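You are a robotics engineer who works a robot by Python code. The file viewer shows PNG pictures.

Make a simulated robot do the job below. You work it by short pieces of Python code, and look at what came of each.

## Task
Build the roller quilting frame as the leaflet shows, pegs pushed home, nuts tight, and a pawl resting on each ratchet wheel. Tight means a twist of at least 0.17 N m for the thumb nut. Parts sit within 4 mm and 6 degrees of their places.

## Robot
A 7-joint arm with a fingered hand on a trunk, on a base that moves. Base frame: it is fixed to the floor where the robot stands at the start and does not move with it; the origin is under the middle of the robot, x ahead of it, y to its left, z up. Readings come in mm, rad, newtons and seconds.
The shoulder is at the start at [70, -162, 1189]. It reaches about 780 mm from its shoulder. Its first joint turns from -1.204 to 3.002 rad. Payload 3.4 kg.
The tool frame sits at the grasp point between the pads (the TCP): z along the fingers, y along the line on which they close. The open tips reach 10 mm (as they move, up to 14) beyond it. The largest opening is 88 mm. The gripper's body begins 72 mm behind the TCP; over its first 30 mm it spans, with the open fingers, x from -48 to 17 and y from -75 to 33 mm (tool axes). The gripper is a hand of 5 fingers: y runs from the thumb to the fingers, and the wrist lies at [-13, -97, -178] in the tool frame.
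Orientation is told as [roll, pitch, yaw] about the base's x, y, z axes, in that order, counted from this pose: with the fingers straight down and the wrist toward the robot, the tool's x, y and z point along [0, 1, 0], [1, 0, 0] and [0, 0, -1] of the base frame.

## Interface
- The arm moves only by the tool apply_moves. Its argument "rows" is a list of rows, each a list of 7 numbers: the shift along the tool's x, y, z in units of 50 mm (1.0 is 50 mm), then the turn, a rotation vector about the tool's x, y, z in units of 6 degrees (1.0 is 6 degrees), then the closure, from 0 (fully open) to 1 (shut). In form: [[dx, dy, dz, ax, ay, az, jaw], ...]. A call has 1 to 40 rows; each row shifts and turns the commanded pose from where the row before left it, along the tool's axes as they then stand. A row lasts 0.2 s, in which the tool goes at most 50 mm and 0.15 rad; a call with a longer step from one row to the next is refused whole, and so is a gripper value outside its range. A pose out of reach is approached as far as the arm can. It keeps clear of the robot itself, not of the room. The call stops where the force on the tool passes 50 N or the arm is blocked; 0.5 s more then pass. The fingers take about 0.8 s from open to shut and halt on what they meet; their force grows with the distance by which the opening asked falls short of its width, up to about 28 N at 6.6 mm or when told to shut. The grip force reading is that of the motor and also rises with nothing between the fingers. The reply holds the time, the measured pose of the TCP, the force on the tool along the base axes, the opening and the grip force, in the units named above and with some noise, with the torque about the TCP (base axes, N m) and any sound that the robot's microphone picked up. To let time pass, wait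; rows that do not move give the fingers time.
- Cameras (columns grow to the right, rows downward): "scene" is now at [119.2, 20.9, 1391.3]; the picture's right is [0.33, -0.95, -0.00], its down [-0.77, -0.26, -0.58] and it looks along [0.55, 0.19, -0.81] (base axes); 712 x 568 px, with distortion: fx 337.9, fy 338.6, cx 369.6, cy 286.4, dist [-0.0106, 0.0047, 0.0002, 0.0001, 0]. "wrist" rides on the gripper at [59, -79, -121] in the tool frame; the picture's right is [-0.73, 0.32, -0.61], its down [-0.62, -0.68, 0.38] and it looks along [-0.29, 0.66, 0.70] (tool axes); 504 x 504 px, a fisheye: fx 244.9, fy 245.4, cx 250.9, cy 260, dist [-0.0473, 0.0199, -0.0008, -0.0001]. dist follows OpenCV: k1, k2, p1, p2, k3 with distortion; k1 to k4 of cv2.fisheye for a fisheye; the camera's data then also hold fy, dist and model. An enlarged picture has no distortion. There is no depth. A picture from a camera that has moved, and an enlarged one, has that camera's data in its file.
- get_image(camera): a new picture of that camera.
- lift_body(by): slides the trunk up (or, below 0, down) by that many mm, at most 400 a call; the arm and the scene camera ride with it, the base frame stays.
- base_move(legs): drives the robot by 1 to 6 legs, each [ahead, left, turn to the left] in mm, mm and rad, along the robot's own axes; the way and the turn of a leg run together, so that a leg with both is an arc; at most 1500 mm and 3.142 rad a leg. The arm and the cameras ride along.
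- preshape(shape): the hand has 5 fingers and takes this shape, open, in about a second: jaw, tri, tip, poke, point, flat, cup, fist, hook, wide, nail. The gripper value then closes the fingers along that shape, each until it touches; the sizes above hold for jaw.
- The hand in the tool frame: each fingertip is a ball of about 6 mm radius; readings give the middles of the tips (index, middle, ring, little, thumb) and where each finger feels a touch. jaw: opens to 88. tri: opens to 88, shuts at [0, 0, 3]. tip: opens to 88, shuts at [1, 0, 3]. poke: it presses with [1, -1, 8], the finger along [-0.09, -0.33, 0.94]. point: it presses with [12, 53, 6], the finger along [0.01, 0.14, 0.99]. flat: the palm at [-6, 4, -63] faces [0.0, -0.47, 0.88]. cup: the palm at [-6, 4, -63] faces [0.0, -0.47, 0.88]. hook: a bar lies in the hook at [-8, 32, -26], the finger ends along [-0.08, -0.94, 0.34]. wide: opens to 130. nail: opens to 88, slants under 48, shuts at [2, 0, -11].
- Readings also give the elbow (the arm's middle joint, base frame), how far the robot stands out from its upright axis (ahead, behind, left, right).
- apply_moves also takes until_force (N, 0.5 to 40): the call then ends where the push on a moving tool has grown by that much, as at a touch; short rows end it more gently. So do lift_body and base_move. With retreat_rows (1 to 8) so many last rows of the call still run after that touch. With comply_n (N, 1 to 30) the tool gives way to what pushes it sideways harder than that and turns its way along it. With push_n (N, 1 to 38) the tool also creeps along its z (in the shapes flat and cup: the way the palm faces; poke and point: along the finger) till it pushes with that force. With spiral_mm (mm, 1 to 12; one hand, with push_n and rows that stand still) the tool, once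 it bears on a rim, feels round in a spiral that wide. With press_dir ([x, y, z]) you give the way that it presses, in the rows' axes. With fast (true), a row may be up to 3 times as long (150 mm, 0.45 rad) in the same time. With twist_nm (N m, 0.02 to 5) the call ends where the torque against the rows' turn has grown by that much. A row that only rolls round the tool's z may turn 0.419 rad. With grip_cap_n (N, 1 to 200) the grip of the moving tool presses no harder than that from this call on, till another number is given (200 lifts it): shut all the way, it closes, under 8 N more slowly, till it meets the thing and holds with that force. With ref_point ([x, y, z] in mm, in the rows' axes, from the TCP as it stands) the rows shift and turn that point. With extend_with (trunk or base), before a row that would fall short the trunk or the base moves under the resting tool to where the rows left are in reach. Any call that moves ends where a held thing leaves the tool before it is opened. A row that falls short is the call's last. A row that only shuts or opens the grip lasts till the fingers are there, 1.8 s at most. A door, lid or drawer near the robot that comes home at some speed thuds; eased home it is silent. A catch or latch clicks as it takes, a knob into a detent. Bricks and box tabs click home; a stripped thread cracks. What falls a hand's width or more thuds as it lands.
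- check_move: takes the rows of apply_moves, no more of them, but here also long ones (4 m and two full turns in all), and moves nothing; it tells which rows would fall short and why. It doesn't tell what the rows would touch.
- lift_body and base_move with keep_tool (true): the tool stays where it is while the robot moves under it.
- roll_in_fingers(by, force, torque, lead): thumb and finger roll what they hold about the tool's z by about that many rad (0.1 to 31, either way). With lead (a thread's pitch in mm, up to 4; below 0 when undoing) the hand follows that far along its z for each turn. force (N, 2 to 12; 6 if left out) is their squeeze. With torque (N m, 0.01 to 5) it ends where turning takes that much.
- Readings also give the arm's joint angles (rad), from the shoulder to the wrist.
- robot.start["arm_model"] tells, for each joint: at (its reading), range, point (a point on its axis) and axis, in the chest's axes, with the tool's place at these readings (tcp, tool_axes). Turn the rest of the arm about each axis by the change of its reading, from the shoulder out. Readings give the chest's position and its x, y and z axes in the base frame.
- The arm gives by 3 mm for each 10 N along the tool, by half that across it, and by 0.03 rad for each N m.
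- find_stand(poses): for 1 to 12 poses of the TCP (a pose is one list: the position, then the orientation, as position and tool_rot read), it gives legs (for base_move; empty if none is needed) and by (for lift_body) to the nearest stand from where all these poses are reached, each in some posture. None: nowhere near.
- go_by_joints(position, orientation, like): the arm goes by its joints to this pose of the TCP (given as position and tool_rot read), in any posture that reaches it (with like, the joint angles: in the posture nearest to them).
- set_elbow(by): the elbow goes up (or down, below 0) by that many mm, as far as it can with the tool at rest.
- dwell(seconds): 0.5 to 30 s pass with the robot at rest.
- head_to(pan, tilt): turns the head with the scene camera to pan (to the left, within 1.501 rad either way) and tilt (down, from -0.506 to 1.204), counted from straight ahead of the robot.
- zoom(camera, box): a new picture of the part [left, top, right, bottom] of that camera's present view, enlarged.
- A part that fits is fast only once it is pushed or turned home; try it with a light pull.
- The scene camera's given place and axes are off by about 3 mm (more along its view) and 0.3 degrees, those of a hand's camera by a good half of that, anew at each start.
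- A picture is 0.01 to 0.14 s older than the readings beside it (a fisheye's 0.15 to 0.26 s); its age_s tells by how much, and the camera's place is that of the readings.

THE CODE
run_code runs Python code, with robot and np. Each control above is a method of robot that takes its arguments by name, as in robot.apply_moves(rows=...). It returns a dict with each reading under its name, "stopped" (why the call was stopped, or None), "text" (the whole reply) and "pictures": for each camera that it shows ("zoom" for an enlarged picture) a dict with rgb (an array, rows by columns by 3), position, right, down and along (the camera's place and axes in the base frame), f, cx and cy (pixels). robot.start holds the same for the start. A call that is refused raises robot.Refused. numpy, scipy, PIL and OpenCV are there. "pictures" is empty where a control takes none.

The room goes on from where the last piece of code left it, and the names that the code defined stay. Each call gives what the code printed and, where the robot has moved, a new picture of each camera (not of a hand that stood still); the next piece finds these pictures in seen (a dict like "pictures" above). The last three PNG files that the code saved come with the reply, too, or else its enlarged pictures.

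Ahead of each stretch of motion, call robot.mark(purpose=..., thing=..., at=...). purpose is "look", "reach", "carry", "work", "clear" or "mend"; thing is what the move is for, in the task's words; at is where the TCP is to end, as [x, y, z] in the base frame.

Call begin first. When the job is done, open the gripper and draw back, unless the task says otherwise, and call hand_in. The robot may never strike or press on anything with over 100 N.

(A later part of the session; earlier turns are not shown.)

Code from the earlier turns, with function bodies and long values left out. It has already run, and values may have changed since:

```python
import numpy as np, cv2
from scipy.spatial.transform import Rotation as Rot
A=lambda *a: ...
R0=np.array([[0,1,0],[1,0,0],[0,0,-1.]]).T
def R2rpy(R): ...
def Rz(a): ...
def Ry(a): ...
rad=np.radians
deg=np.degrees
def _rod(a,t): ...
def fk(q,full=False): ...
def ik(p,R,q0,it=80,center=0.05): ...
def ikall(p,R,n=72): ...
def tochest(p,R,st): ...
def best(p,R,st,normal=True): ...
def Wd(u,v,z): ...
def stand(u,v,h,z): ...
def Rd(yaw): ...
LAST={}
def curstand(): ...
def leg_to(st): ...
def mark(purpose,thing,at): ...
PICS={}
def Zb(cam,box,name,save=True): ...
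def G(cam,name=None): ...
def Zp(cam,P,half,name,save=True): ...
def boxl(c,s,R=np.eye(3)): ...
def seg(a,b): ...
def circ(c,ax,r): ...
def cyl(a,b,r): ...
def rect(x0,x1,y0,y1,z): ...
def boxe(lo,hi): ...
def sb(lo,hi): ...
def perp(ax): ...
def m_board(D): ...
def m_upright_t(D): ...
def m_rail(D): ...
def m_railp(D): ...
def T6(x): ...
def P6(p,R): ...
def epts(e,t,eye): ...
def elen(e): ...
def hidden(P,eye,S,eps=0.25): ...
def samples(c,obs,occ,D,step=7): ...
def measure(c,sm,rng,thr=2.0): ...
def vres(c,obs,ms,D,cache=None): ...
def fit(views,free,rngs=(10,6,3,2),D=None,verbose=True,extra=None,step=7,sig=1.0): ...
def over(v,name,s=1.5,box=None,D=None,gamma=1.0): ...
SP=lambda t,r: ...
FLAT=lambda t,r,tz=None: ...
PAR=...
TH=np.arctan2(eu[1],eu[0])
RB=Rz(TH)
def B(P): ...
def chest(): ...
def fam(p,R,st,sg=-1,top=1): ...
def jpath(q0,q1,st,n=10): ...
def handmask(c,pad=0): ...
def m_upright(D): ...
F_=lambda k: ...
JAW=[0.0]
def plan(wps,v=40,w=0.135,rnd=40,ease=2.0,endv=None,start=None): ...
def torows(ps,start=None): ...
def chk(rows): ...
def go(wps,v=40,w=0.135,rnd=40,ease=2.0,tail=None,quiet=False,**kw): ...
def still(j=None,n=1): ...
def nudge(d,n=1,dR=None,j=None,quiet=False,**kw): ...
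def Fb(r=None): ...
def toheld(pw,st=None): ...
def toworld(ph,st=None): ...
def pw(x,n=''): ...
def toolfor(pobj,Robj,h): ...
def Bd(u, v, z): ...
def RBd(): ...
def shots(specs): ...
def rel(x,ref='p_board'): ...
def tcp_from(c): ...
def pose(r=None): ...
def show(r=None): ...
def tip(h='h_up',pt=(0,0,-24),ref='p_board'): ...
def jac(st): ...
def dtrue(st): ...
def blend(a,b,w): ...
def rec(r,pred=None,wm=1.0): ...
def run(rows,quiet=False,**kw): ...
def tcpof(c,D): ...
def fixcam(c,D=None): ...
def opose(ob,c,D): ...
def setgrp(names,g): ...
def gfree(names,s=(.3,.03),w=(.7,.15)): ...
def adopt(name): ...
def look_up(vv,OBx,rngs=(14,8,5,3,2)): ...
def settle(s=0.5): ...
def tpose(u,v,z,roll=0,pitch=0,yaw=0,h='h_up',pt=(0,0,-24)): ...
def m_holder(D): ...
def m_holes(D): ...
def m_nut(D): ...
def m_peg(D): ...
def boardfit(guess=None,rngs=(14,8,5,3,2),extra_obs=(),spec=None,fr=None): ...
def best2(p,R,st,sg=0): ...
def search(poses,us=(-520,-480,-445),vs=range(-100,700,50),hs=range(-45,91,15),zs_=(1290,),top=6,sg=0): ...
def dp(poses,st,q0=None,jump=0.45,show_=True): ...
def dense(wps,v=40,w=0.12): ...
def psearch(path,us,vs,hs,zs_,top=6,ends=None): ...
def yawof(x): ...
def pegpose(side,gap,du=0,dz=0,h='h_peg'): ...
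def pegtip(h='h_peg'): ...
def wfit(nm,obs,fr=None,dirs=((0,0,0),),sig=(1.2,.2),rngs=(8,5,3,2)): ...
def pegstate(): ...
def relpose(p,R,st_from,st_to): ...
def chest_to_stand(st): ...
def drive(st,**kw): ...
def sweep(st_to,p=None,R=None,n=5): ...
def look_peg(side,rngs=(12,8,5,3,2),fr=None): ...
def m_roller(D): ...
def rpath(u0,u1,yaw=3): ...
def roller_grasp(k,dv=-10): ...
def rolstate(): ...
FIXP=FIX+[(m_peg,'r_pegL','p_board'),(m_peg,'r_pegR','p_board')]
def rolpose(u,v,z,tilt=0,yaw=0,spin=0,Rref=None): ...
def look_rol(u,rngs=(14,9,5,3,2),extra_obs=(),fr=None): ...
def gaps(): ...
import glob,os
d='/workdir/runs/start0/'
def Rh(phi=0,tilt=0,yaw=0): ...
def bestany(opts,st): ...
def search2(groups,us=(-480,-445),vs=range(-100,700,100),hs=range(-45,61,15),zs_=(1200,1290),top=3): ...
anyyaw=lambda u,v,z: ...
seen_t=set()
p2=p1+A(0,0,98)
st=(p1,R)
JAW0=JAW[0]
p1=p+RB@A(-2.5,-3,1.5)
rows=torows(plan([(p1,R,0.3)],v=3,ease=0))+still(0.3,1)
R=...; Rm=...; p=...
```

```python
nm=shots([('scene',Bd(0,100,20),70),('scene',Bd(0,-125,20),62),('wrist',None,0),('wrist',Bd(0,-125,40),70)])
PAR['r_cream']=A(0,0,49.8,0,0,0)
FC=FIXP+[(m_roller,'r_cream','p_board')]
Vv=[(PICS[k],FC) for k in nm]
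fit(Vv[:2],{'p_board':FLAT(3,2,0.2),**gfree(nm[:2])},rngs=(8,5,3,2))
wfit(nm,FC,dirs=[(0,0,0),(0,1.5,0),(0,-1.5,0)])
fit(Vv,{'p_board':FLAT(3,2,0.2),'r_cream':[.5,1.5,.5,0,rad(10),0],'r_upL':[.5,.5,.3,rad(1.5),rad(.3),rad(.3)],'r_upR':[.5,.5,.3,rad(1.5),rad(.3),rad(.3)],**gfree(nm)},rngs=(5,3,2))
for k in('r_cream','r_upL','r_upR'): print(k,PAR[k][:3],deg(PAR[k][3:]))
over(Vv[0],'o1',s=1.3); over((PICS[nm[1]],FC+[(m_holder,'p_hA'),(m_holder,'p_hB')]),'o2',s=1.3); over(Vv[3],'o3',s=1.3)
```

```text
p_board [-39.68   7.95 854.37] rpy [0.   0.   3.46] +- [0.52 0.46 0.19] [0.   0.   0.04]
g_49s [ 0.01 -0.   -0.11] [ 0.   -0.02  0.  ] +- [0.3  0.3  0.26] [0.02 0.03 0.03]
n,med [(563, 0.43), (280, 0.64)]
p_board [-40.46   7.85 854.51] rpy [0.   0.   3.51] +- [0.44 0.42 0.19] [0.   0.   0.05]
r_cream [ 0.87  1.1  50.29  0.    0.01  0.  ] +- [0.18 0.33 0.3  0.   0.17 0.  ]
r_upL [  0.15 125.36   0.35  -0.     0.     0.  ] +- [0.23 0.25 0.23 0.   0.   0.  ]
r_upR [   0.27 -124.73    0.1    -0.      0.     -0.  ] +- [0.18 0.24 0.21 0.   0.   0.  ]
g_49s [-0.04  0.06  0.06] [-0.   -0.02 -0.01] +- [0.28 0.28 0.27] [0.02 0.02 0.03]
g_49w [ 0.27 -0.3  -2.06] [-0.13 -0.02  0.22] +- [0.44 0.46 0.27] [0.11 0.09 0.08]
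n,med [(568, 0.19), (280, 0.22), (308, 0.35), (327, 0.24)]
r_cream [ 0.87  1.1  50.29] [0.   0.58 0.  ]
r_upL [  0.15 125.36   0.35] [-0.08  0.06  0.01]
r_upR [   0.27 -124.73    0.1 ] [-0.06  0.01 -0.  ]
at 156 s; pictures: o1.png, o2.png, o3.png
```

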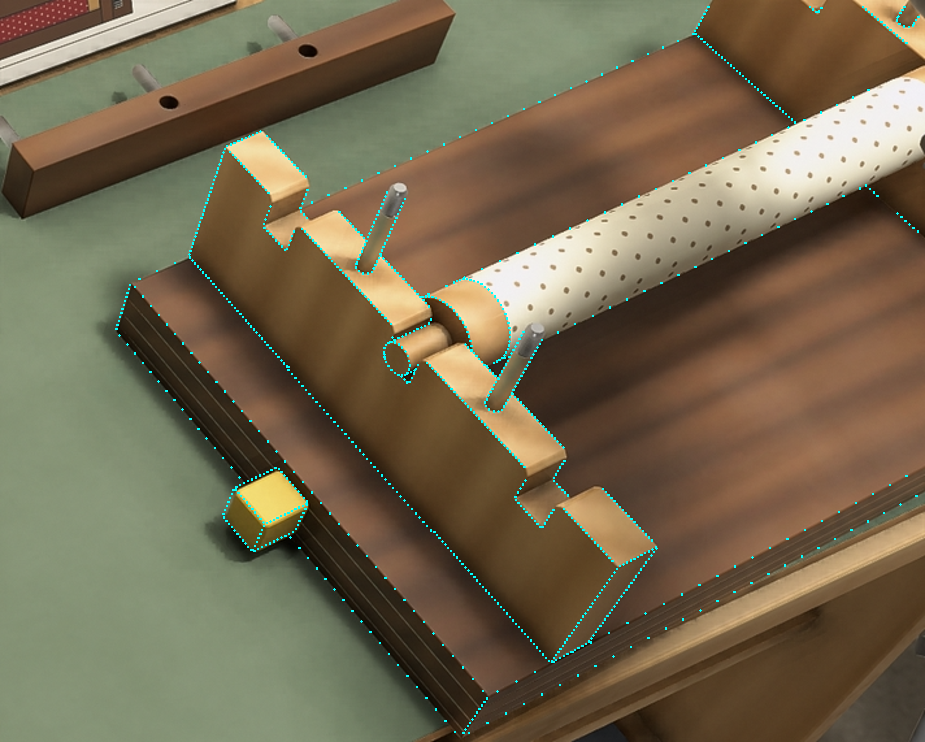

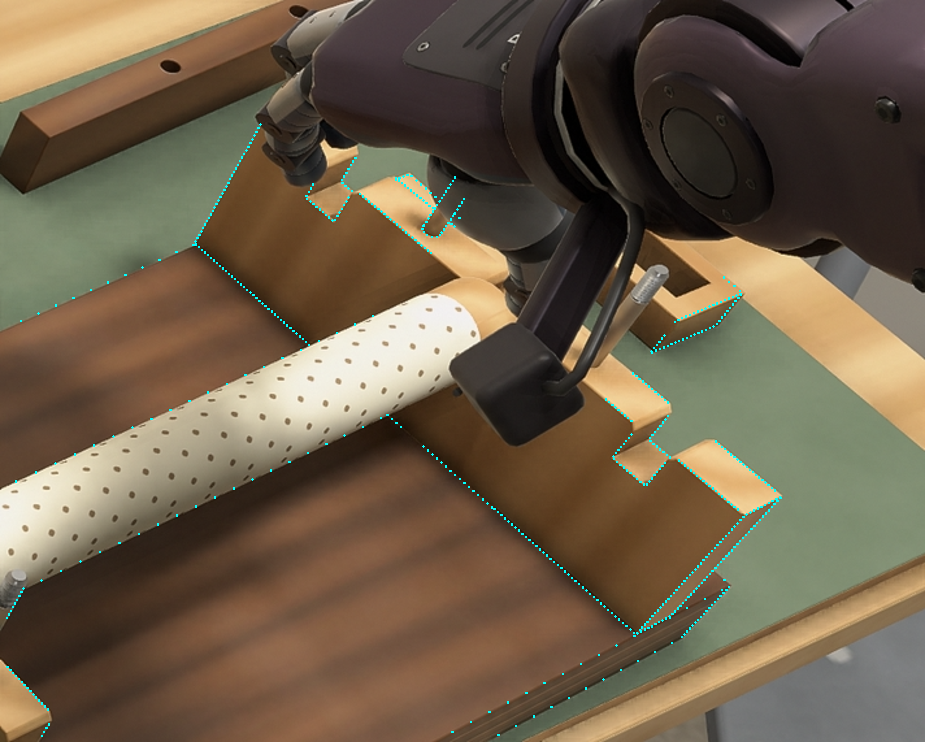

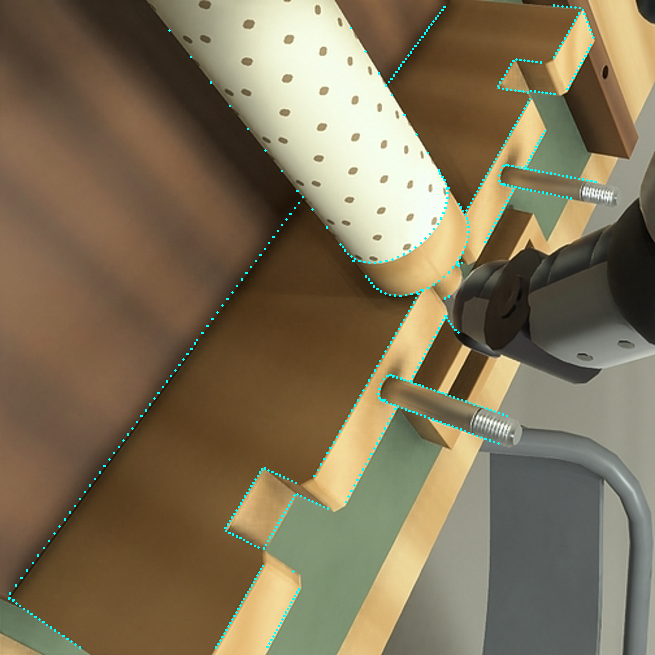

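```python
adopt(nm[2])
def roller_grasp(k,dv=-5,dz=3.5):
    p,R=T6(PAR[k]); Rg=Rz(np.arctan2(R[1,1],R[0,1])-np.pi/2)@R0
    return p+R@A(0,dv,0)+A(0,0,dz),Rg
def rolpath(k,u):
    pg,Rg=roller_grasp(k); Rp=RBd()@R0
    return dense([(pg,Rg),(pg+A(0,0,135),Rg),(Bd(u,-5,135),Rp),(Bd(u,-5,53),Rp)])
c=chest(); print(B(A(c[0],c[1],c[3])),deg(c[2]-TH))
for k,u in (('p_red',-66),('p_blue',66)):
    print(k,'here',dp(rolpath(k,u),c)[0])
    psearch(rolpath(k,u),(-480,-450),range(450,625,25),(-15,0,15),(1288,),top=4)
```

```text
[-470.19  608.62 1287.4 ] -0.520612352933533
   [ 91. 595. 848.] [ 1.24  0.24 -2.03  1.27  0.57 -0.85  1.65] [ 355. -209. -111.] 0.53
   [ 90. 593. 965.] [ 1.58  0.32 -2.1   1.59  0.8  -0.96  1.68] [ 371. -232.  -12.] 0.45
   [ 44. 452. 984.] [ 1.53  0.85 -1.98  1.94  0.67 -0.98  1.45] [ 294. -373.  -20.] 0.44
   [  7. 341. 986.] [ 0.92  1.22 -1.24  2.    0.75 -0.96  0.93] [ 181. -440.  -72.] 0.46
   [-42. 192. 987.] [-0.27  1.41 -0.02  1.81  1.18 -0.7   0.28] [  84. -464.  -55.] 0.71
   [-79.  80. 989.] [-0.52  1.29  0.42  1.46  1.58 -0.82 -0.4 ] [  55. -459.  -77.] 0.6
   [-106.   -1.  908.] [ 0.12  1.27 -0.41  0.79  2.19 -0.78 -1.14] [ 108. -451.  -98.] 0.64
p_red here 0.4145638811847614
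   (0.42, (-480, 600, 0, 1288), array([ 1.2,  0.2, -1.9,  1.2,  0.6, -0.9,  1.6]), array([ 0.1,  1.3, -0.4,  0.8,  2.1, -0.8, -1.1]))
   (0.41, (-480, 575, 0, 1288), array([ 1.2,  0.1, -2. ,  1.2,  0.6, -0.9,  1.6]), array([-0.1,  1.3, -0.2,  1. ,  2. , -0.7, -0.9]))
   (0.4, (-480, 550, 0, 1288), array([ 1.2,  0.1, -1.9,  1.1,  0.6, -0.9,  1.5]), array([-0.3,  1.3, -0.1,  1.2,  1.9, -0.6, -0.8]))
   (0.38, (-480, 525, 0, 1288), array([ 1.1,  0. , -1.7,  1. ,  0.5, -1. ,  1.4]), array([-0.4,  1.2,  0.1,  1.3,  1.7, -0.6, -0.6]))
unreachable [ 25.92  15.8  983.19]
p_blue here -1
   (0.35, (-480, 500, 0, 1288), array([ 1.2, -0. , -2. ,  1.2,  0.6, -1. ,  1.8]), array([ 0.9,  1.2, -1.3,  1. ,  1.9, -0.5, -0.5]))
   (0.35, (-480, 525, 0, 1288), array([ 1.3,  0. , -2.1,  1.3,  0.6, -1. ,  1.8]), array([ 0.9,  1.1, -1.3,  0.8,  2.1, -0.6, -0.8]))
   (0.35, (-480, 550, 0, 1288), array([ 1.3,  0.1, -2.2,  1.4,  0.6, -1. ,  1.9]), array([ 0.9,  1. , -1.3,  0.5,  2.3, -0.7, -1. ]))
   (0.32, (-480, 475, 0, 1288), array([ 1.1, -0.1, -1.9,  1.1,  0.5, -1.1,  1.7]), array([ 0.9,  1.2, -1.4,  1.1,  1.8, -0.4, -0.3]))
at 156 s; pictures: none, as the robot has not moved
```

```python
pg,Rg=roller_grasp('p_red'); p,R=pose()
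wps=[(Wd(0,200,985),blend((p,R),(p,Rg),0.7)[1],0.4),(pg+RB@A(-5,-60,100),Rg,0.55),(pg+A(0,0,42),Rg,0.57)]
rows=torows(plan(wps,v=45,rnd=[80,60]))+still(0.57,1)
t=chk(rows); print(len(rows),t)
if t.startswith('every row'):
    mark('reach','red roller',pg); r=run(rows)
```

```text
19 every row is in reach
fingertips at the last pose, as now bent (base frame): [[596.0, 697.0, 890.0], [599.0, 682.0, 890.0], [560.0, 660.0, 939.0], [562.0, 650.0, 944.0], [525.0, 673.0, 890.0]]
t 160.0 B [ 95.6  595.12 892.32] rpy [0.02 0.01 0.7 ] (read-true [ 0.68 -0.24 -0.42] ) F [ 0.   0.  -0.4] T [0.01 0.01 0.01] w 38.7 g 0.1 q [ 1.09  0.34 -1.61  1.4   0.5  -1.09  1.35] stop: None
at 160 s; pictures: scene, wrist
```

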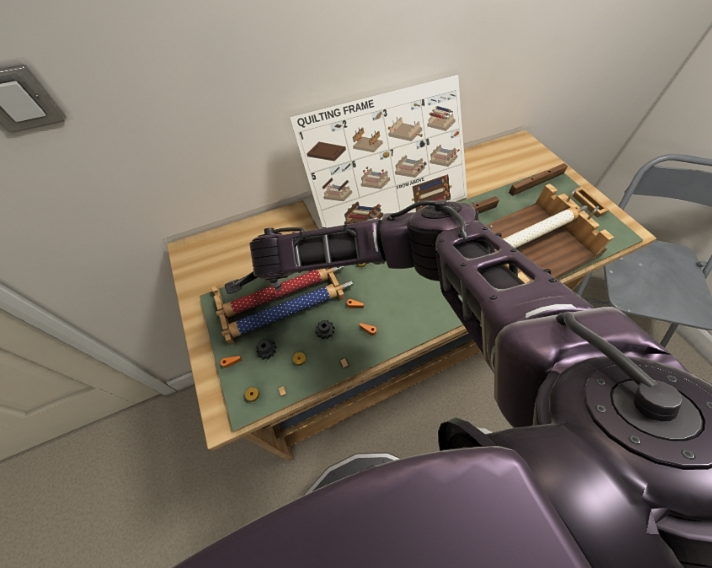

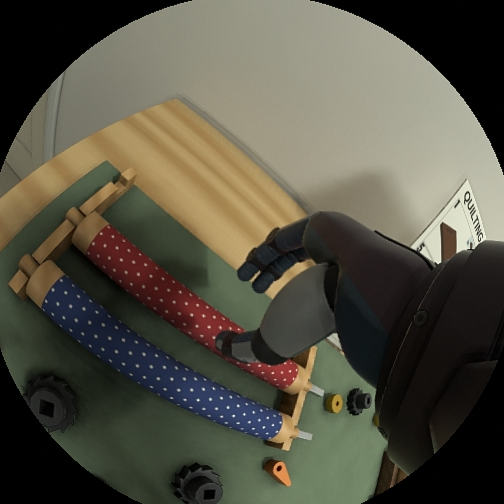

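```python
OBr=[(m_roller,'p_blue'),(m_roller,'p_red')]
nm=shots([('wrist',None,0),('scene',Wd(65,600,844),75),('wrist',Wd(65,700,844),70),('wrist',Wd(65,470,844),60),('scene',Wd(0,-190,850),59),('wrist',Wd(-28,662,836),45),('wrist',Wd(-35,537,836),42),('wrist',Wd(0,464,832),42),('wrist',Wd(114,337,836),42)])
nmRed=nm
Vv=[(PICS[k],OBr) for k in nm[:4]]
wfit(nm,OBr,dirs=[(0,0,0),(1.5,0,0),(-1.5,0,0)])
fit(Vv,{'p_red':[1,1,.3,0,rad(5),rad(.3)],'p_blue':[1,1,.3,0,rad(5),rad(.3)],**gfree(nm,w=(1,.15))},rngs=(6,4,3,2))
adopt(nm[0]); print(B(pose()[0]))
over(Vv[0],'o1',s=1.8); 
vh=(PICS[nm[4]],[(m_holder,'p_hA'),(m_holder,'p_hB')]+FC); over(vh,'o2',s=1.3)
```

```text
p_red [ 90.63 599.61 844.32] rpy [ 0.19 -0.93  0.97] +- [0.41 0.4  0.23] [0.   1.51 0.11]
p_blue [ 38.6  598.76 844.39] rpy [ 0.19 -0.82  0.96] +- [0.4  0.39 0.23] [0.   1.19 0.08]
g_50w [ 1.19 -0.73  2.1 ] [-0.04 -0.01  0.02] +- [0.41 0.42 0.26] [0.12 0.14 0.08]
g_50s [-0.09  0.1  -0.08] [0.01 0.02 0.01] +- [0.28 0.28 0.27] [0.03 0.02 0.03]
n,med [(188, 0.29), (279, 0.2), (151, 0.27), (155, 0.25)]
[ 96.62 594.16 894.41]
at 160 s; pictures: o1.png, o2.png
```

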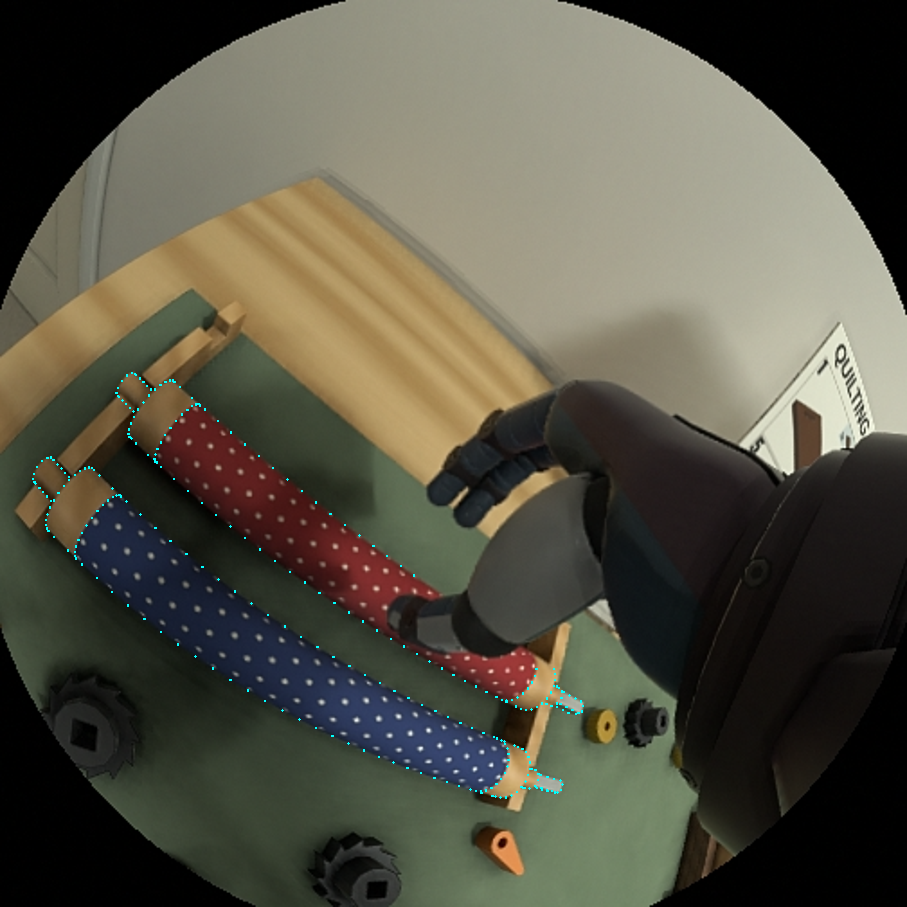

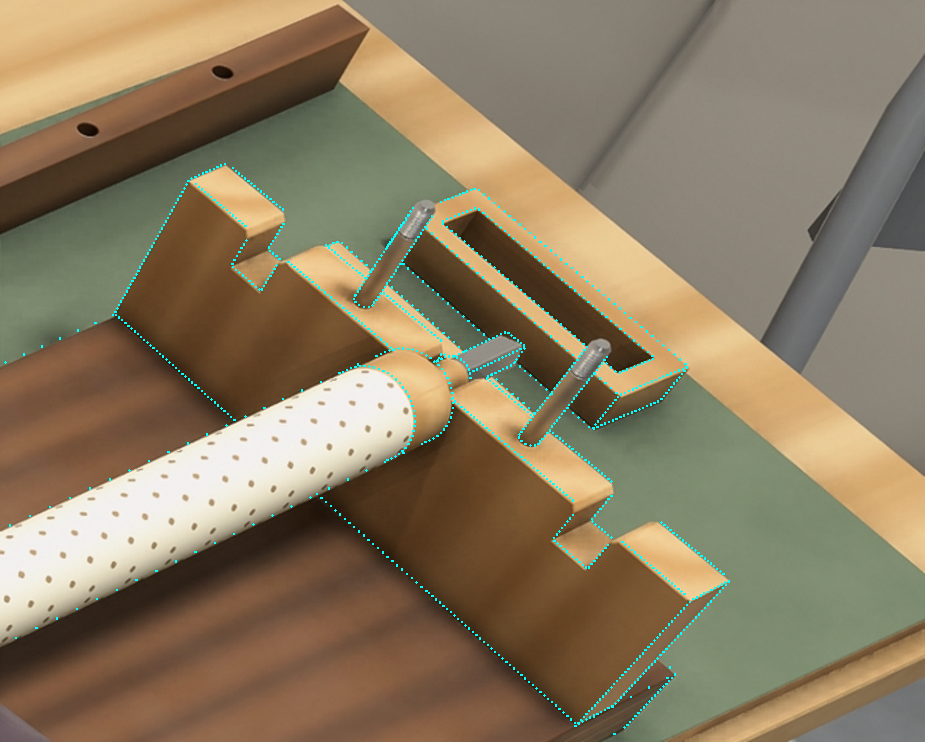

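```python
pg,Rg=roller_grasp('p_red',dv=-4,dz=3.5)
rows=torows(plan([(pg+A(0,0,24),Rg,0.57),(pg,Rg,0.57)],v=14,rnd=10))+still(0.57,1)
r=run(rows,grip_cap_n=12)
if not r['stopped'] and np.linalg.norm(LAST['wrist_force'])<3:
    r=run(still(1,1),grip_cap_n=12); print(LAST['fingertips'])
```

```text
t 161.6 B [ 90.41 595.47 847.63] rpy [ 0.   -0.01  0.93] (read-true [-0.89 -0.67 -0.53] ) F [ 0.03 -0.31  0.2 ] T [ 0.05 -0.02  0.  ] w 38.7 g 0.1 q [ 1.    0.3  -1.62  1.28  0.41 -0.99  1.37] stop: None
t 163.2 B [ 90.35 595.42 847.55] rpy [ 0.01 -0.01  0.92] (read-true [-0.44 -0.7  -0.55] ) F [0.76 0.15 0.11] T [-0.03  0.02  0.  ] w 24.2 g 12.1 q [ 1.    0.3  -1.62  1.28  0.41 -0.99  1.37] stop: None
    {'touch': [[6.7, 14.6, 2.2], [-7.8, 13.8, 2.9], None, None, [0.2, -15.1, 1.8]]}
[[6.9, 18.1, 3.0], [-8.3, 17.9, 3.2], [-21.0, -5.8, -50.8], [-29.8, -6.9, -56.1], [-0.2, -18.9, 1.9]]
at 163 s; pictures: scene, wrist
```

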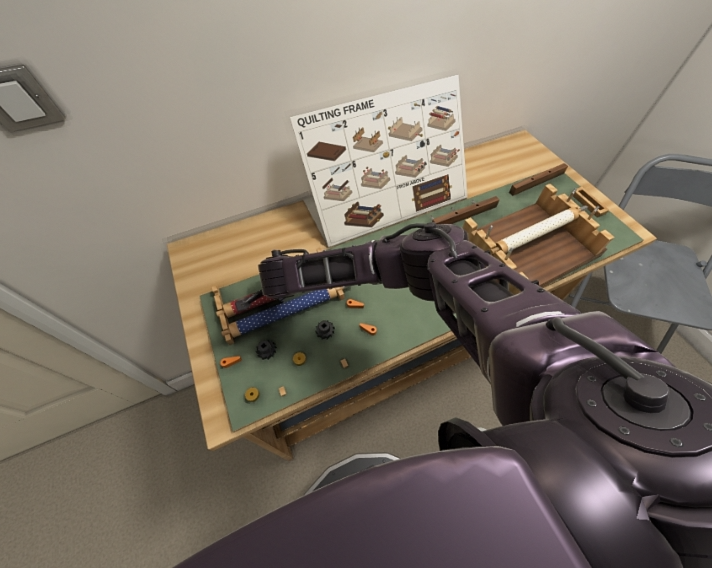

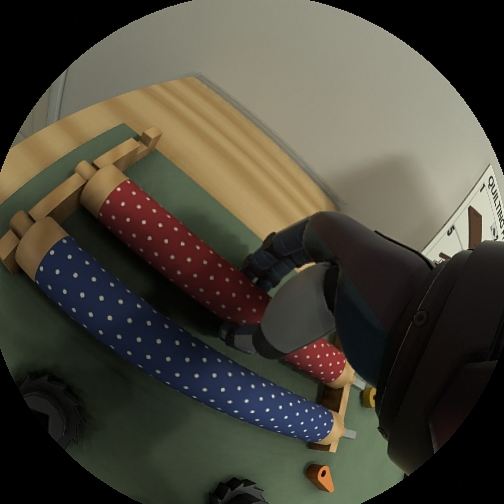

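```python
PAR['h_rol']=toheld(PAR['p_red']); h0=PAR['h_rol'].copy(); print(h0[:3])
p,R=pose(); mark('carry','red roller',Bd(-66,-4,53))
r=go([(p+A(0,0,45),R,1)],v=14,tail=still(1,1)); print(LAST['fingertips'])
def heldfit(obs,pts,rngs=(10,6,4,3,2),scene=None):
    p,R=T6(toworld(PAR['h_rol']))
    nm=shots([('wrist',None,0),('wrist',p+R@A(0,110,0),70),('wrist',p+R@A(0,-125,0),50),('scene',p,80)])
    if obs: wfit(nm,obs,dirs=[(0,0,0)])
    Vv=[(PICS[k],[(m_roller,'h_rol','held')]+obs) for k in nm]
    fit(Vv,{'h_rol':SP(2,3),**gfree(nm,w=(1,.15))},rngs=rngs,step=6); adopt(nm[0])
    q,Q=T6(toworld(PAR['h_rol'])); print('roller',B(q),deg(Rot.from_matrix(RB.T@Q).as_euler('yxz')))
    over(Vv[0],'o1',s=1.8); return Vv
Vv=heldfit([(m_roller,'p_blue')],None)
```

```text
[4.18 0.35 3.23]
t 164.7 B [ 90.09 595.54 892.37] rpy [ 0.01 -0.02  0.87] (read-true [-1.43  0.48 -1.07] ) F [-0.36 -0.23 -1.4 ] T [0.02 0.01 0.01] w 23.3 g 11.7 q [ 1.09  0.35 -1.61  1.43  0.48 -1.1   1.36] stop: None
    {'touch': [[6.6, 14.1, 2.2], [-8.4, 14.6, 3.1], None, None, [-0.7, -15.4, 2.3]]}
[[6.2, 16.3, 2.7], [-7.4, 17.1, 3.0], [-21.8, -4.1, -55.5], [-31.3, -4.3, -58.9], [-0.2, -18.9, 1.9]]
h_rol [ 3.18 -1.34  1.03  2.21  2.2  -0.05] +- [0.18 0.11 0.17 0.02 0.02 0.04]
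g_51w [-0.39  0.75 -3.42] [ 0.12 -0.05 -0.15] +- [0.13 0.18 0.2 ] [0.11 0.14 0.03]
g_51s [-0.1   0.09 -0.06] [0.01 0.02 0.01] +- [0.25 0.25 0.27] [0.02 0.02 0.02]
n,med [(192, 0.26), (145, 0.25), (214, 0.43), (215, 0.2)]
roller [ 88.49 599.51 887.92] [-2.42  0.39  1.05]
at 165 s; pictures: scene, wrist, o1.png
```

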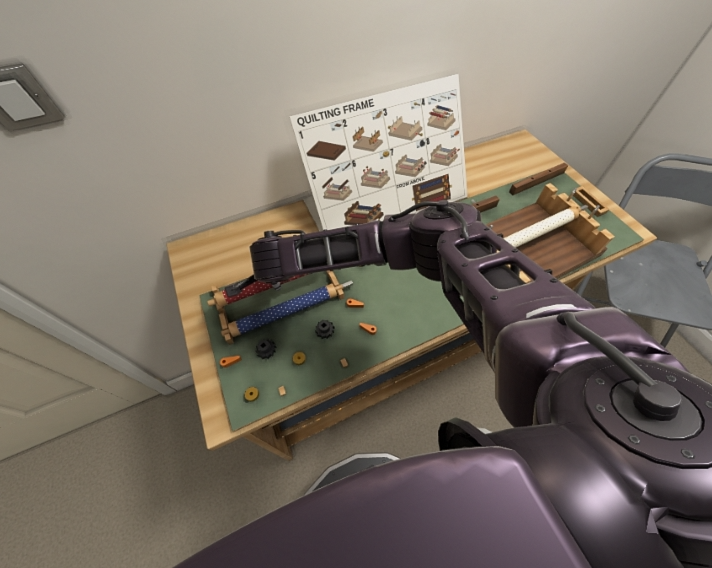

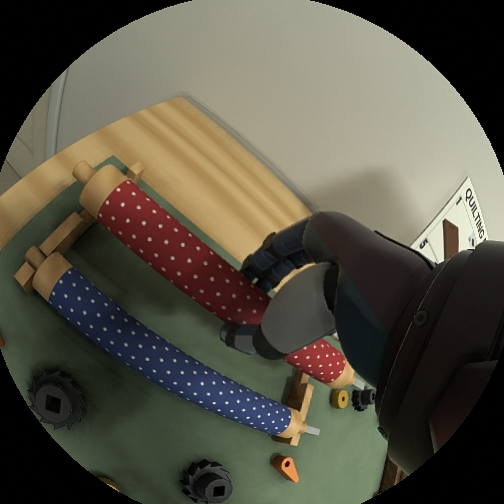

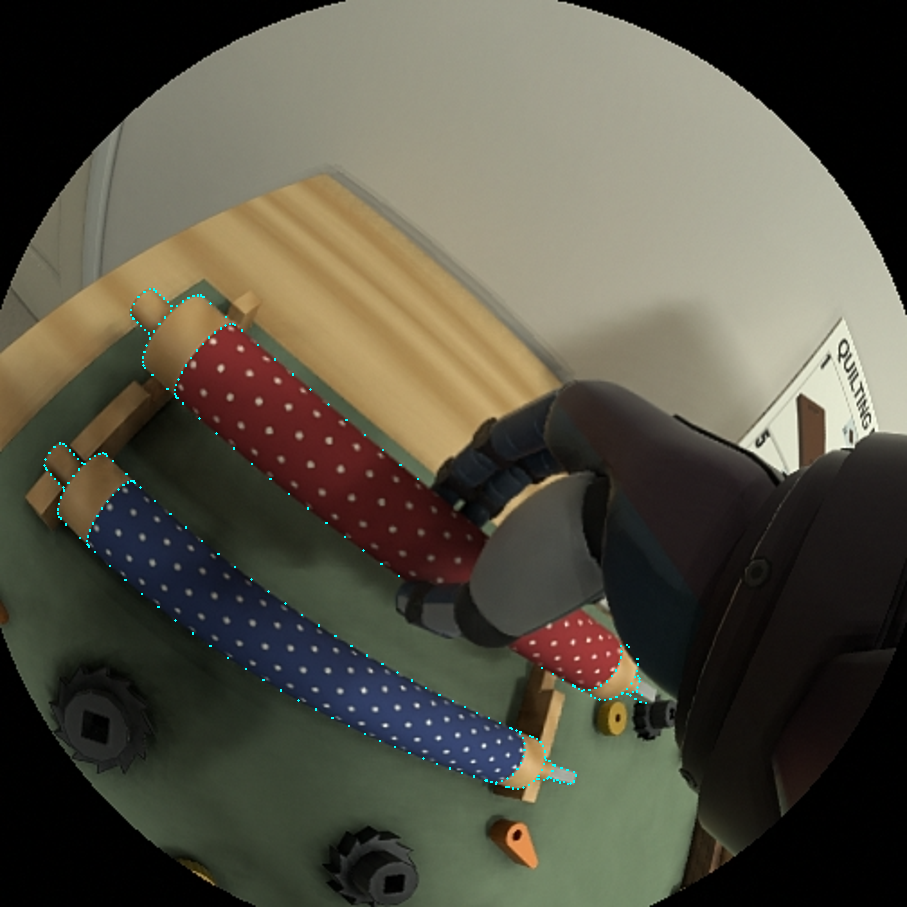

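```python
h1=PAR['h_rol'].copy()
rec(robot.dwell(seconds=1.0)); show(); print(LAST['fingertips'])
Vv=heldfit([(m_roller,'p_blue')],None,rngs=(6,4,3,2))
print(PAR['h_rol'][:3]-h1[:3], deg(Rot.from_matrix(T6(PAR['h_rol'])[1]@T6(h1)[1].T).as_rotvec()))
```

```text
t 165.7 B [ 89.22 595.91 891.5 ] rpy [ 0.02 -0.04  0.71] (read-true [-0.47  0.08 -0.4 ] ) F [ 0.23  0.06 -1.21] T [ 0.03 -0.03 -0.01] w 23.3 g 11.4 q [ 1.09  0.35 -1.61  1.43  0.48 -1.1   1.36] stop: None
    {'touch': [[6.9, 13.9, 2.3], [-8.3, 13.3, 2.6], None, None, [0.6, -14.9, 2.0]]}
[[6.2, 16.3, 2.7], [-7.4, 17.1, 3.0], [-21.8, -4.1, -55.5], [-31.3, -4.3, -58.9], [-0.2, -18.9, 1.9]]
h_rol [ 3.02 -1.46  0.87  2.2   2.19 -0.08] +- [0.18 0.11 0.17 0.02 0.01 0.03]
g_52w [ 1.47  0.72 -0.7 ] [ 0.04 -0.04  0.  ] +- [0.13 0.17 0.19] [0.1  0.14 0.03]
g_52s [-0.09  0.08 -0.05] [0.01 0.01 0.01] +- [0.25 0.25 0.27] [0.02 0.02 0.02]
n,med [(191, 0.27), (146, 0.28), (203, 0.31), (252, 0.2)]
roller [ 89.31 599.31 889.93] [-3.76  0.48  1.1 ]
[-0.15 -0.12 -0.16] [-1.36  0.17 -0.05]
at 166 s; pictures: scene, wrist, o1.png
```

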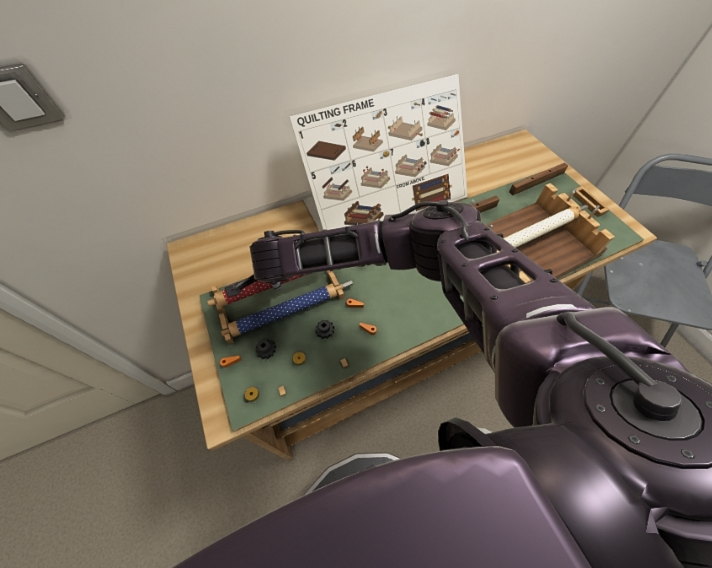

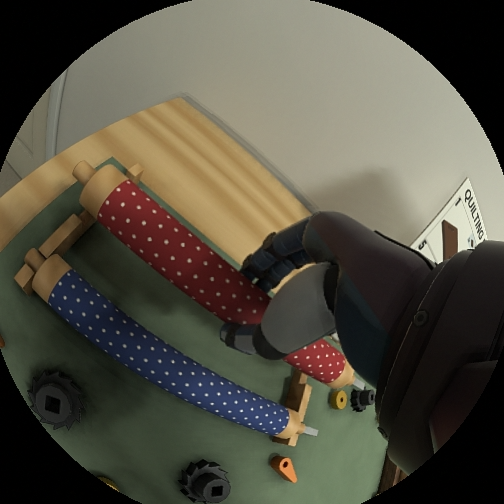

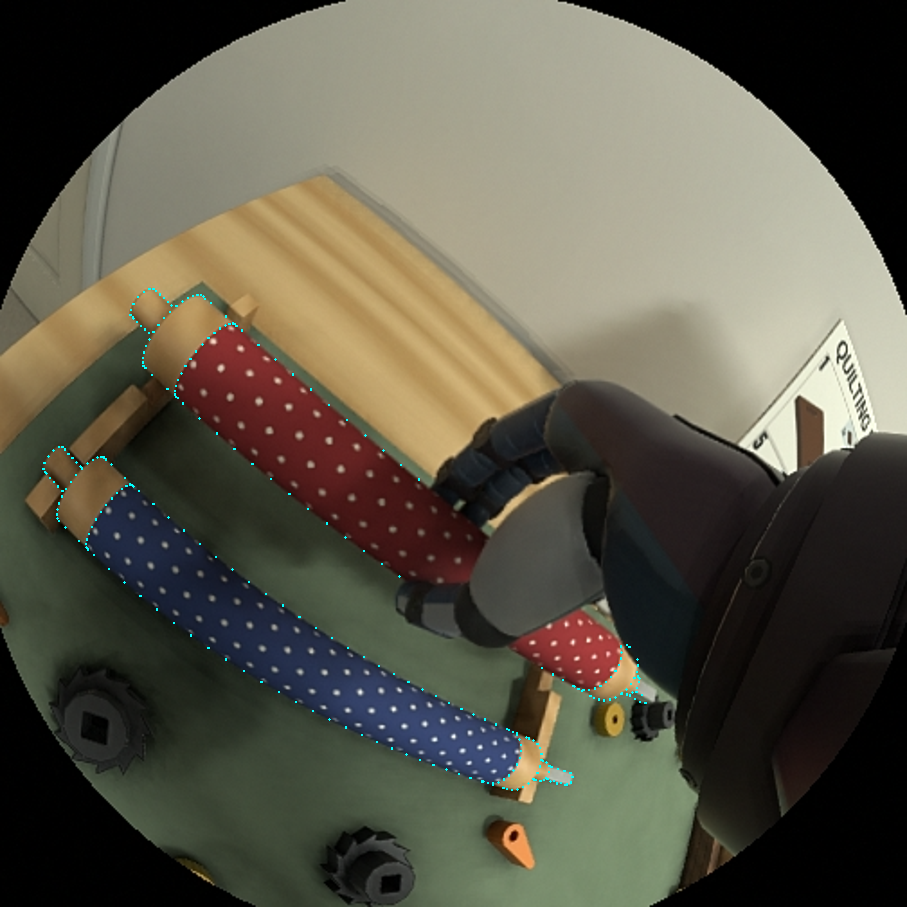

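```python
p,R=pose()
ph,Rh_=rolpose(-66,0,96)
wps=[(p+RB@A(-25,-15,85),R,1),(Bd(-72,370,150),Rh_,1),(ph+A(0,0,48),Rh_,1),(ph,Rh_,1)]
rows=torows(plan(wps,v=36,rnd=[60,90,45],ease=3))+still(1,2)
t=chk(rows); print(len(rows),t)
if t.startswith('every row'):
    r=run(rows); print(LAST['fingertips'])
```

```text
27 every row is in reach
fingertips at the last pose, as now bent (base frame): [[506.0, 69.0, 947.0], [510.0, 55.0, 947.0], [493.0, 37.0, 1005.0], [495.0, 27.0, 1009.0], [473.0, 53.0, 948.0]]
t 171.2 B [-106.55   -0.49  948.47] rpy [-0.48 -0.14  3.1 ] (read-true [-0.53  0.3  -0.47] ) F [ 0.26  0.23 -1.34] T [-0.    0.03  0.01] w 22.7 g 12.0 q [ 1.06  1.52 -1.73  1.    2.69 -0.6  -1.23] stop: None
    {'touch': [[7.6, 12.5, 2.3], [-8.7, 13.6, 3.3], None, None, [0.2, -14.9, 2.2]]}
[[6.2, 16.3, 2.7], [-7.4, 17.1, 3.0], [-21.8, -4.1, -55.5], [-31.3, -4.3, -58.9], [-0.2, -18.9, 1.9]]
at 171 s; pictures: scene, wrist
```

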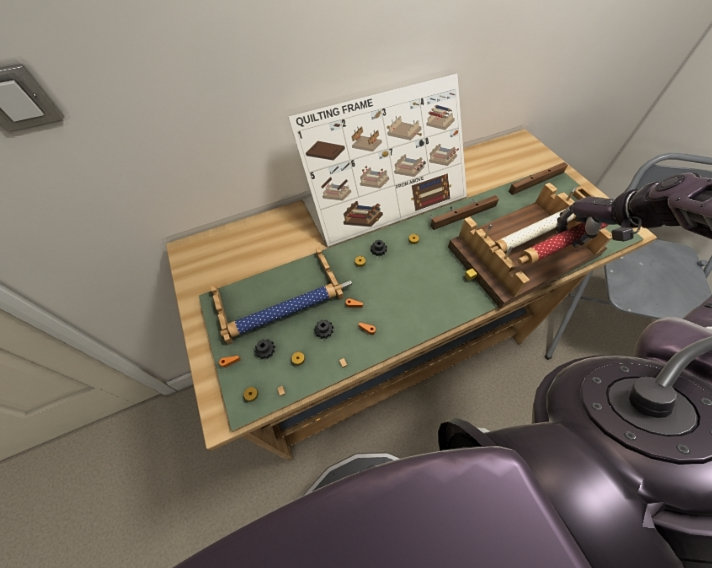

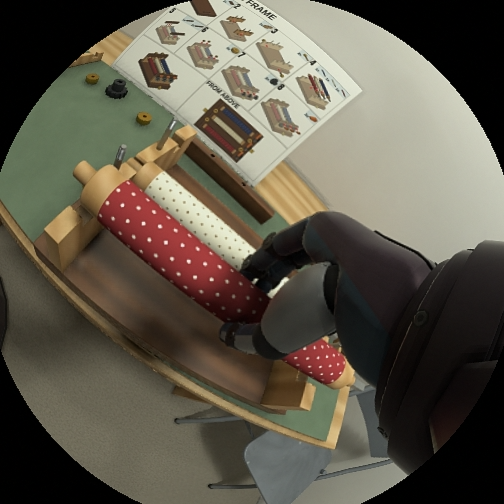

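```python
Vv=look_rol(-66,extra_obs=[(m_roller,'r_cream','p_board')],rngs=(8,5,3,2)); print(gaps())
```

```text
h_rol [ 3.13 -1.73  1.06  2.18  2.17 -0.1 ] +- [0.13 0.08 0.12 0.02 0.02 0.03]
g_53w [ 0.52 -0.1   0.53] [-0.01 -0.12 -0.  ] +- [0.09 0.16 0.11] [0.07 0.08 0.03]
g_53s [ 0.06 -0.04  0.04] [-0.   -0.01  0.  ] +- [0.23 0.21 0.25] [0.02 0.02 0.02]
n,med [(284, 0.27), (327, 0.28), (666, 0.23), (175, 0.27), (251, 0.4)]
('mid', array([-67.71,  -1.38,  93.4 ]), 'L', array([-66.94, 114.62,  92.5 ]), 'R', array([ -68.48, -117.37,   94.29]), 'rpy', array([-5.53, -0.44, -0.38]))
('inner faces', array([ 117.43, -116.66]), 'gap L', np.float64(2.81), 'gap R', np.float64(-0.71))
at 171 s; pictures: o1.png, o2.png, o3.png
```

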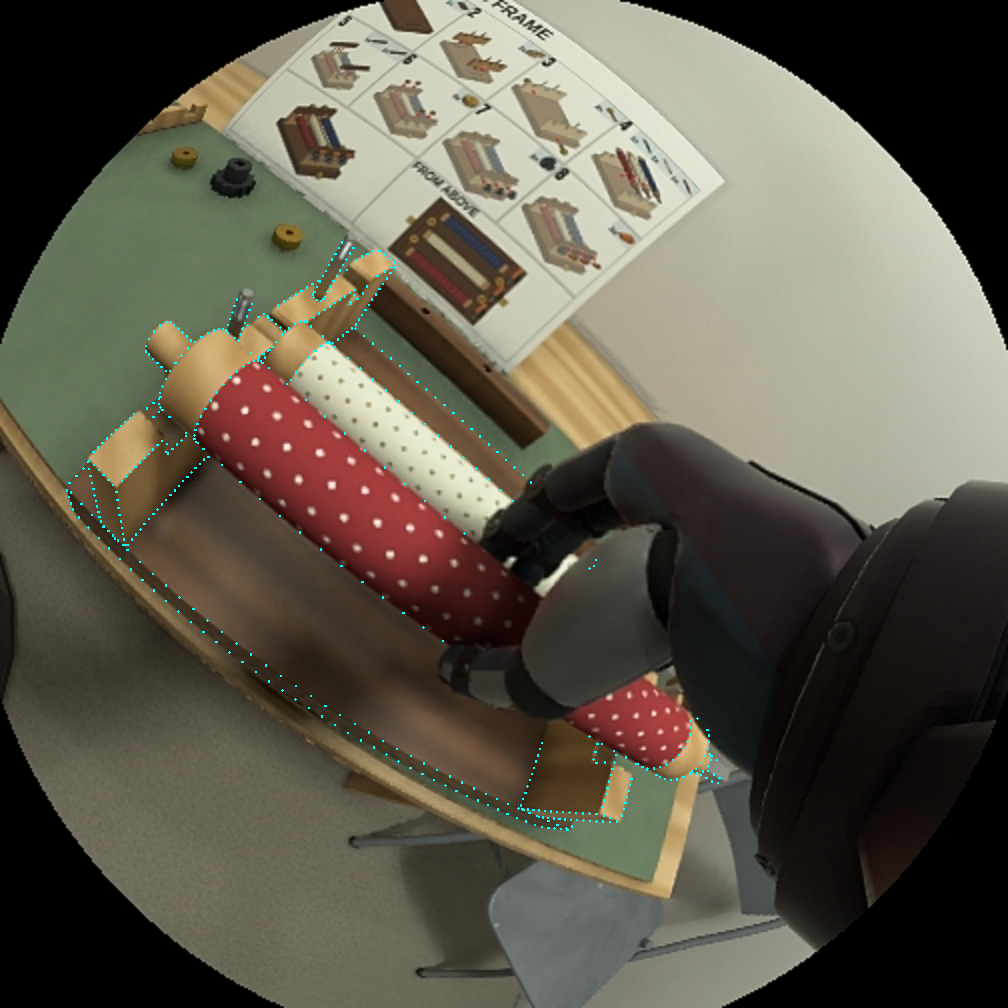

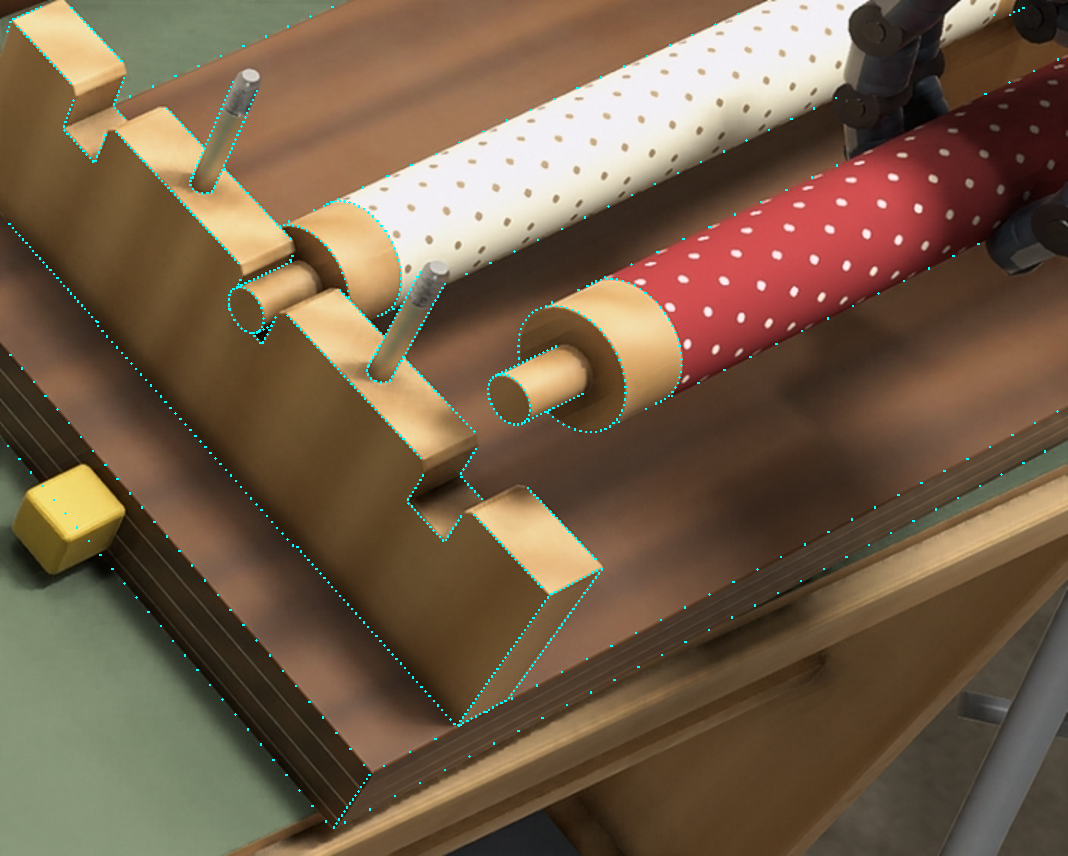

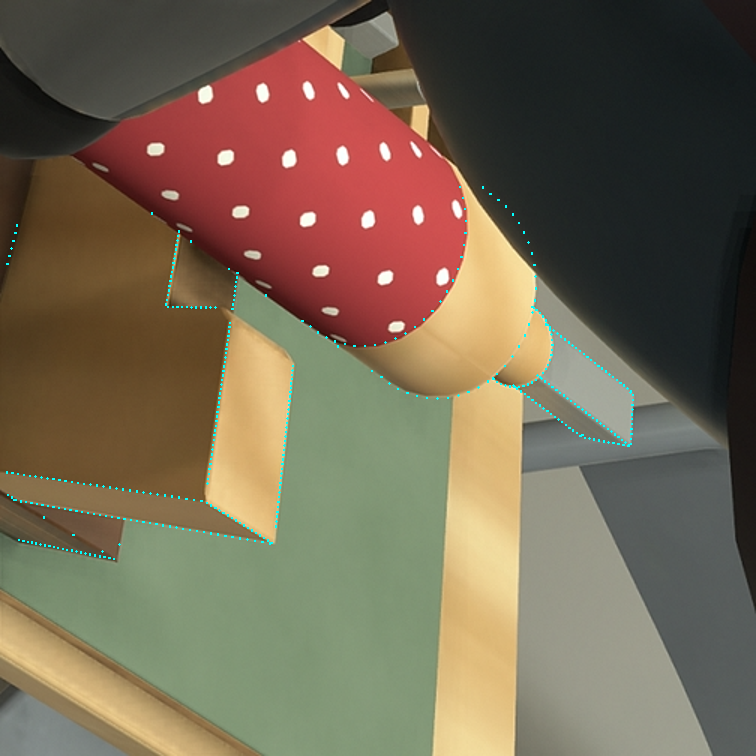

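```python
a=rolpose(-65.8,0.4,79); b=rolpose(-65.8,0.4,48.5)
rows=torows(plan([(a[0],a[1],1),(b[0],b[1],1)],v=4.5,rnd=3,ease=1))
r=run(rows,until_force=3); print(rolstate())
```

```text
t 174.0 B [-104.1     1.17  904.36] rpy [0.01 0.   3.52] (read-true [ 0.37 -0.55  0.54] ) F [-0.12 -0.08  0.3 ] T [0.   0.01 0.01] w 22.7 g 12.3 q [ 0.79  1.4  -1.57  0.83  2.88 -0.63 -1.4 ] stop: None
    {'touch': [[6.8, 12.6, 2.2], [-7.3, 13.5, 2.8], None, None, [0.7, -15.1, 1.9]]}
('mid', array([-65.66,   0.37,  48.79]), 'L', array([-65.74, 116.36,  48.97]), 'R', array([ -65.59, -115.63,   48.61]), 'rpy', array([-5.28,  0.09,  0.04]))
at 174 s; pictures: scene, wrist
```

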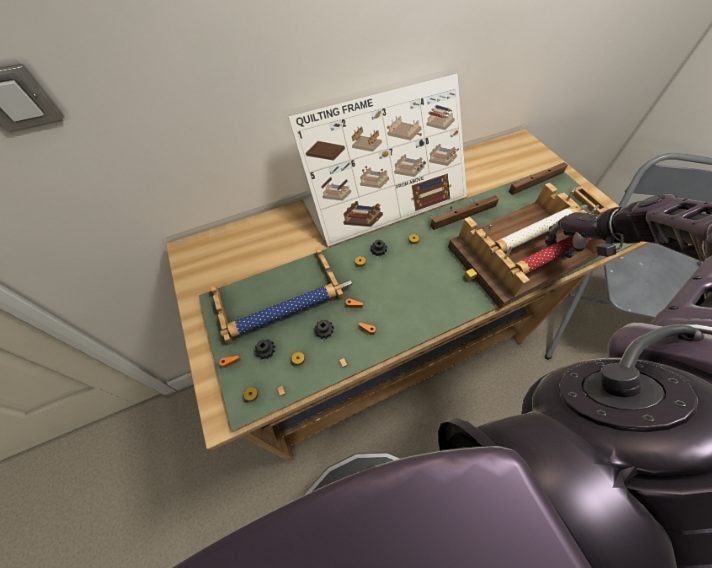

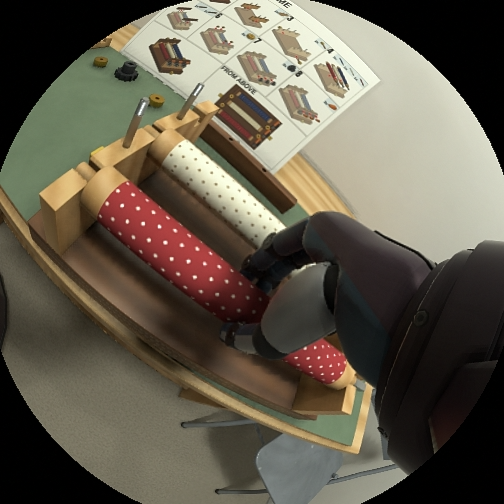

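```python
Vv=look_rol(-66,extra_obs=[(m_roller,'r_cream','p_board')],rngs=(5,3,2)); s=rolstate()
PAR['r_red']=P6(*(lambda pr:(pr[0],pr[1]))((RBd().T@(T6(toworld(PAR['h_rol']))[0]-Bd(0,0,0)),RBd().T@T6(toworld(PAR['h_rol']))[1])))
p,R=pose(); pg,Rg=roller_grasp('p_blue',dv=-4,dz=3.5)
ok=max(s[3][2],s[5][2])<51.5
rows=still(0.55,1); JAW0=JAW[0]; JAW[0]=0.55
ps=plan([(p+A(0,0,85),R,0.55),(Bd(-60,200,135),R,0.5),(pg+RB@A(-5,-60,100),Rg,0.5),(pg+A(0,0,42),Rg,0.5)],v=45,rnd=[50,80,60]); JAW[0]=JAW0
rows2=torows(ps)+still(0.5,2)
t=chk(rows+rows2); print(ok,len(rows2),t)
if ok and t.startswith('every row'):
    mark('clear','red roller',p+A(0,0,85)); r=run(rows)
    if LAST['width']>35:
        mark('reach','blue roller',pg); r=run(rows2)
```

```text
h_rol [ 3.   -1.89  0.76  2.17  2.16 -0.11] +- [0.17 0.1  0.15 0.02 0.02 0.03]
g_54w [-0.01  0.42  1.21] [ 0.18 -0.06  0.05] +- [0.06 0.14 0.1 ] [0.07 0.09 0.04]
g_54s [ 0.09 -0.05  0.04] [-0.   -0.01 -0.  ] +- [0.24 0.22 0.26] [0.02 0.02 0.02]
n,med [(278, 0.28), (374, 0.31), (627, 0.23), (99, 0.26), (185, 0.3)]
('mid', array([-65.73,   0.63,  50.3 ]), 'L', array([-66.06, 116.63,  50.14]), 'R', array([ -65.39, -115.37,   50.46]), 'rpy', array([-6.09, -0.08,  0.17]))
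True 21 every row is in reach
fingertips at the last pose, as now bent (base frame): [[521.0, 681.0, 885.0], [525.0, 667.0, 885.0], [508.0, 649.0, 943.0], [509.0, 639.0, 947.0], [488.0, 666.0, 886.0]]
t 175.3 B [-103.99    1.53  905.53] rpy [ 0.18 -0.09  3.57] (read-true [ 0.19 -0.8  -0.83] ) F [-0.12  0.04  0.16] T [ 0.    0.   -0.01] w 40.1 g 0.1 q [ 0.79  1.4  -1.57  0.83  2.87 -0.63 -1.4 ] stop: None
t 179.7 B [ 37.82 594.6  889.34] rpy [0.08 0.36 1.23] (read-true [-0.49 -0.28 -0.14] ) F [-0.19 -0.13 -0.01] T [ 0.03 -0.07  0.  ] w 43.0 g 0.2 q [ 0.88  0.42 -1.39  1.66  0.33 -1.29  1.28] stop: None
at 180 s; pictures: scene, wrist, o1.png, o2.png, o3.png
```

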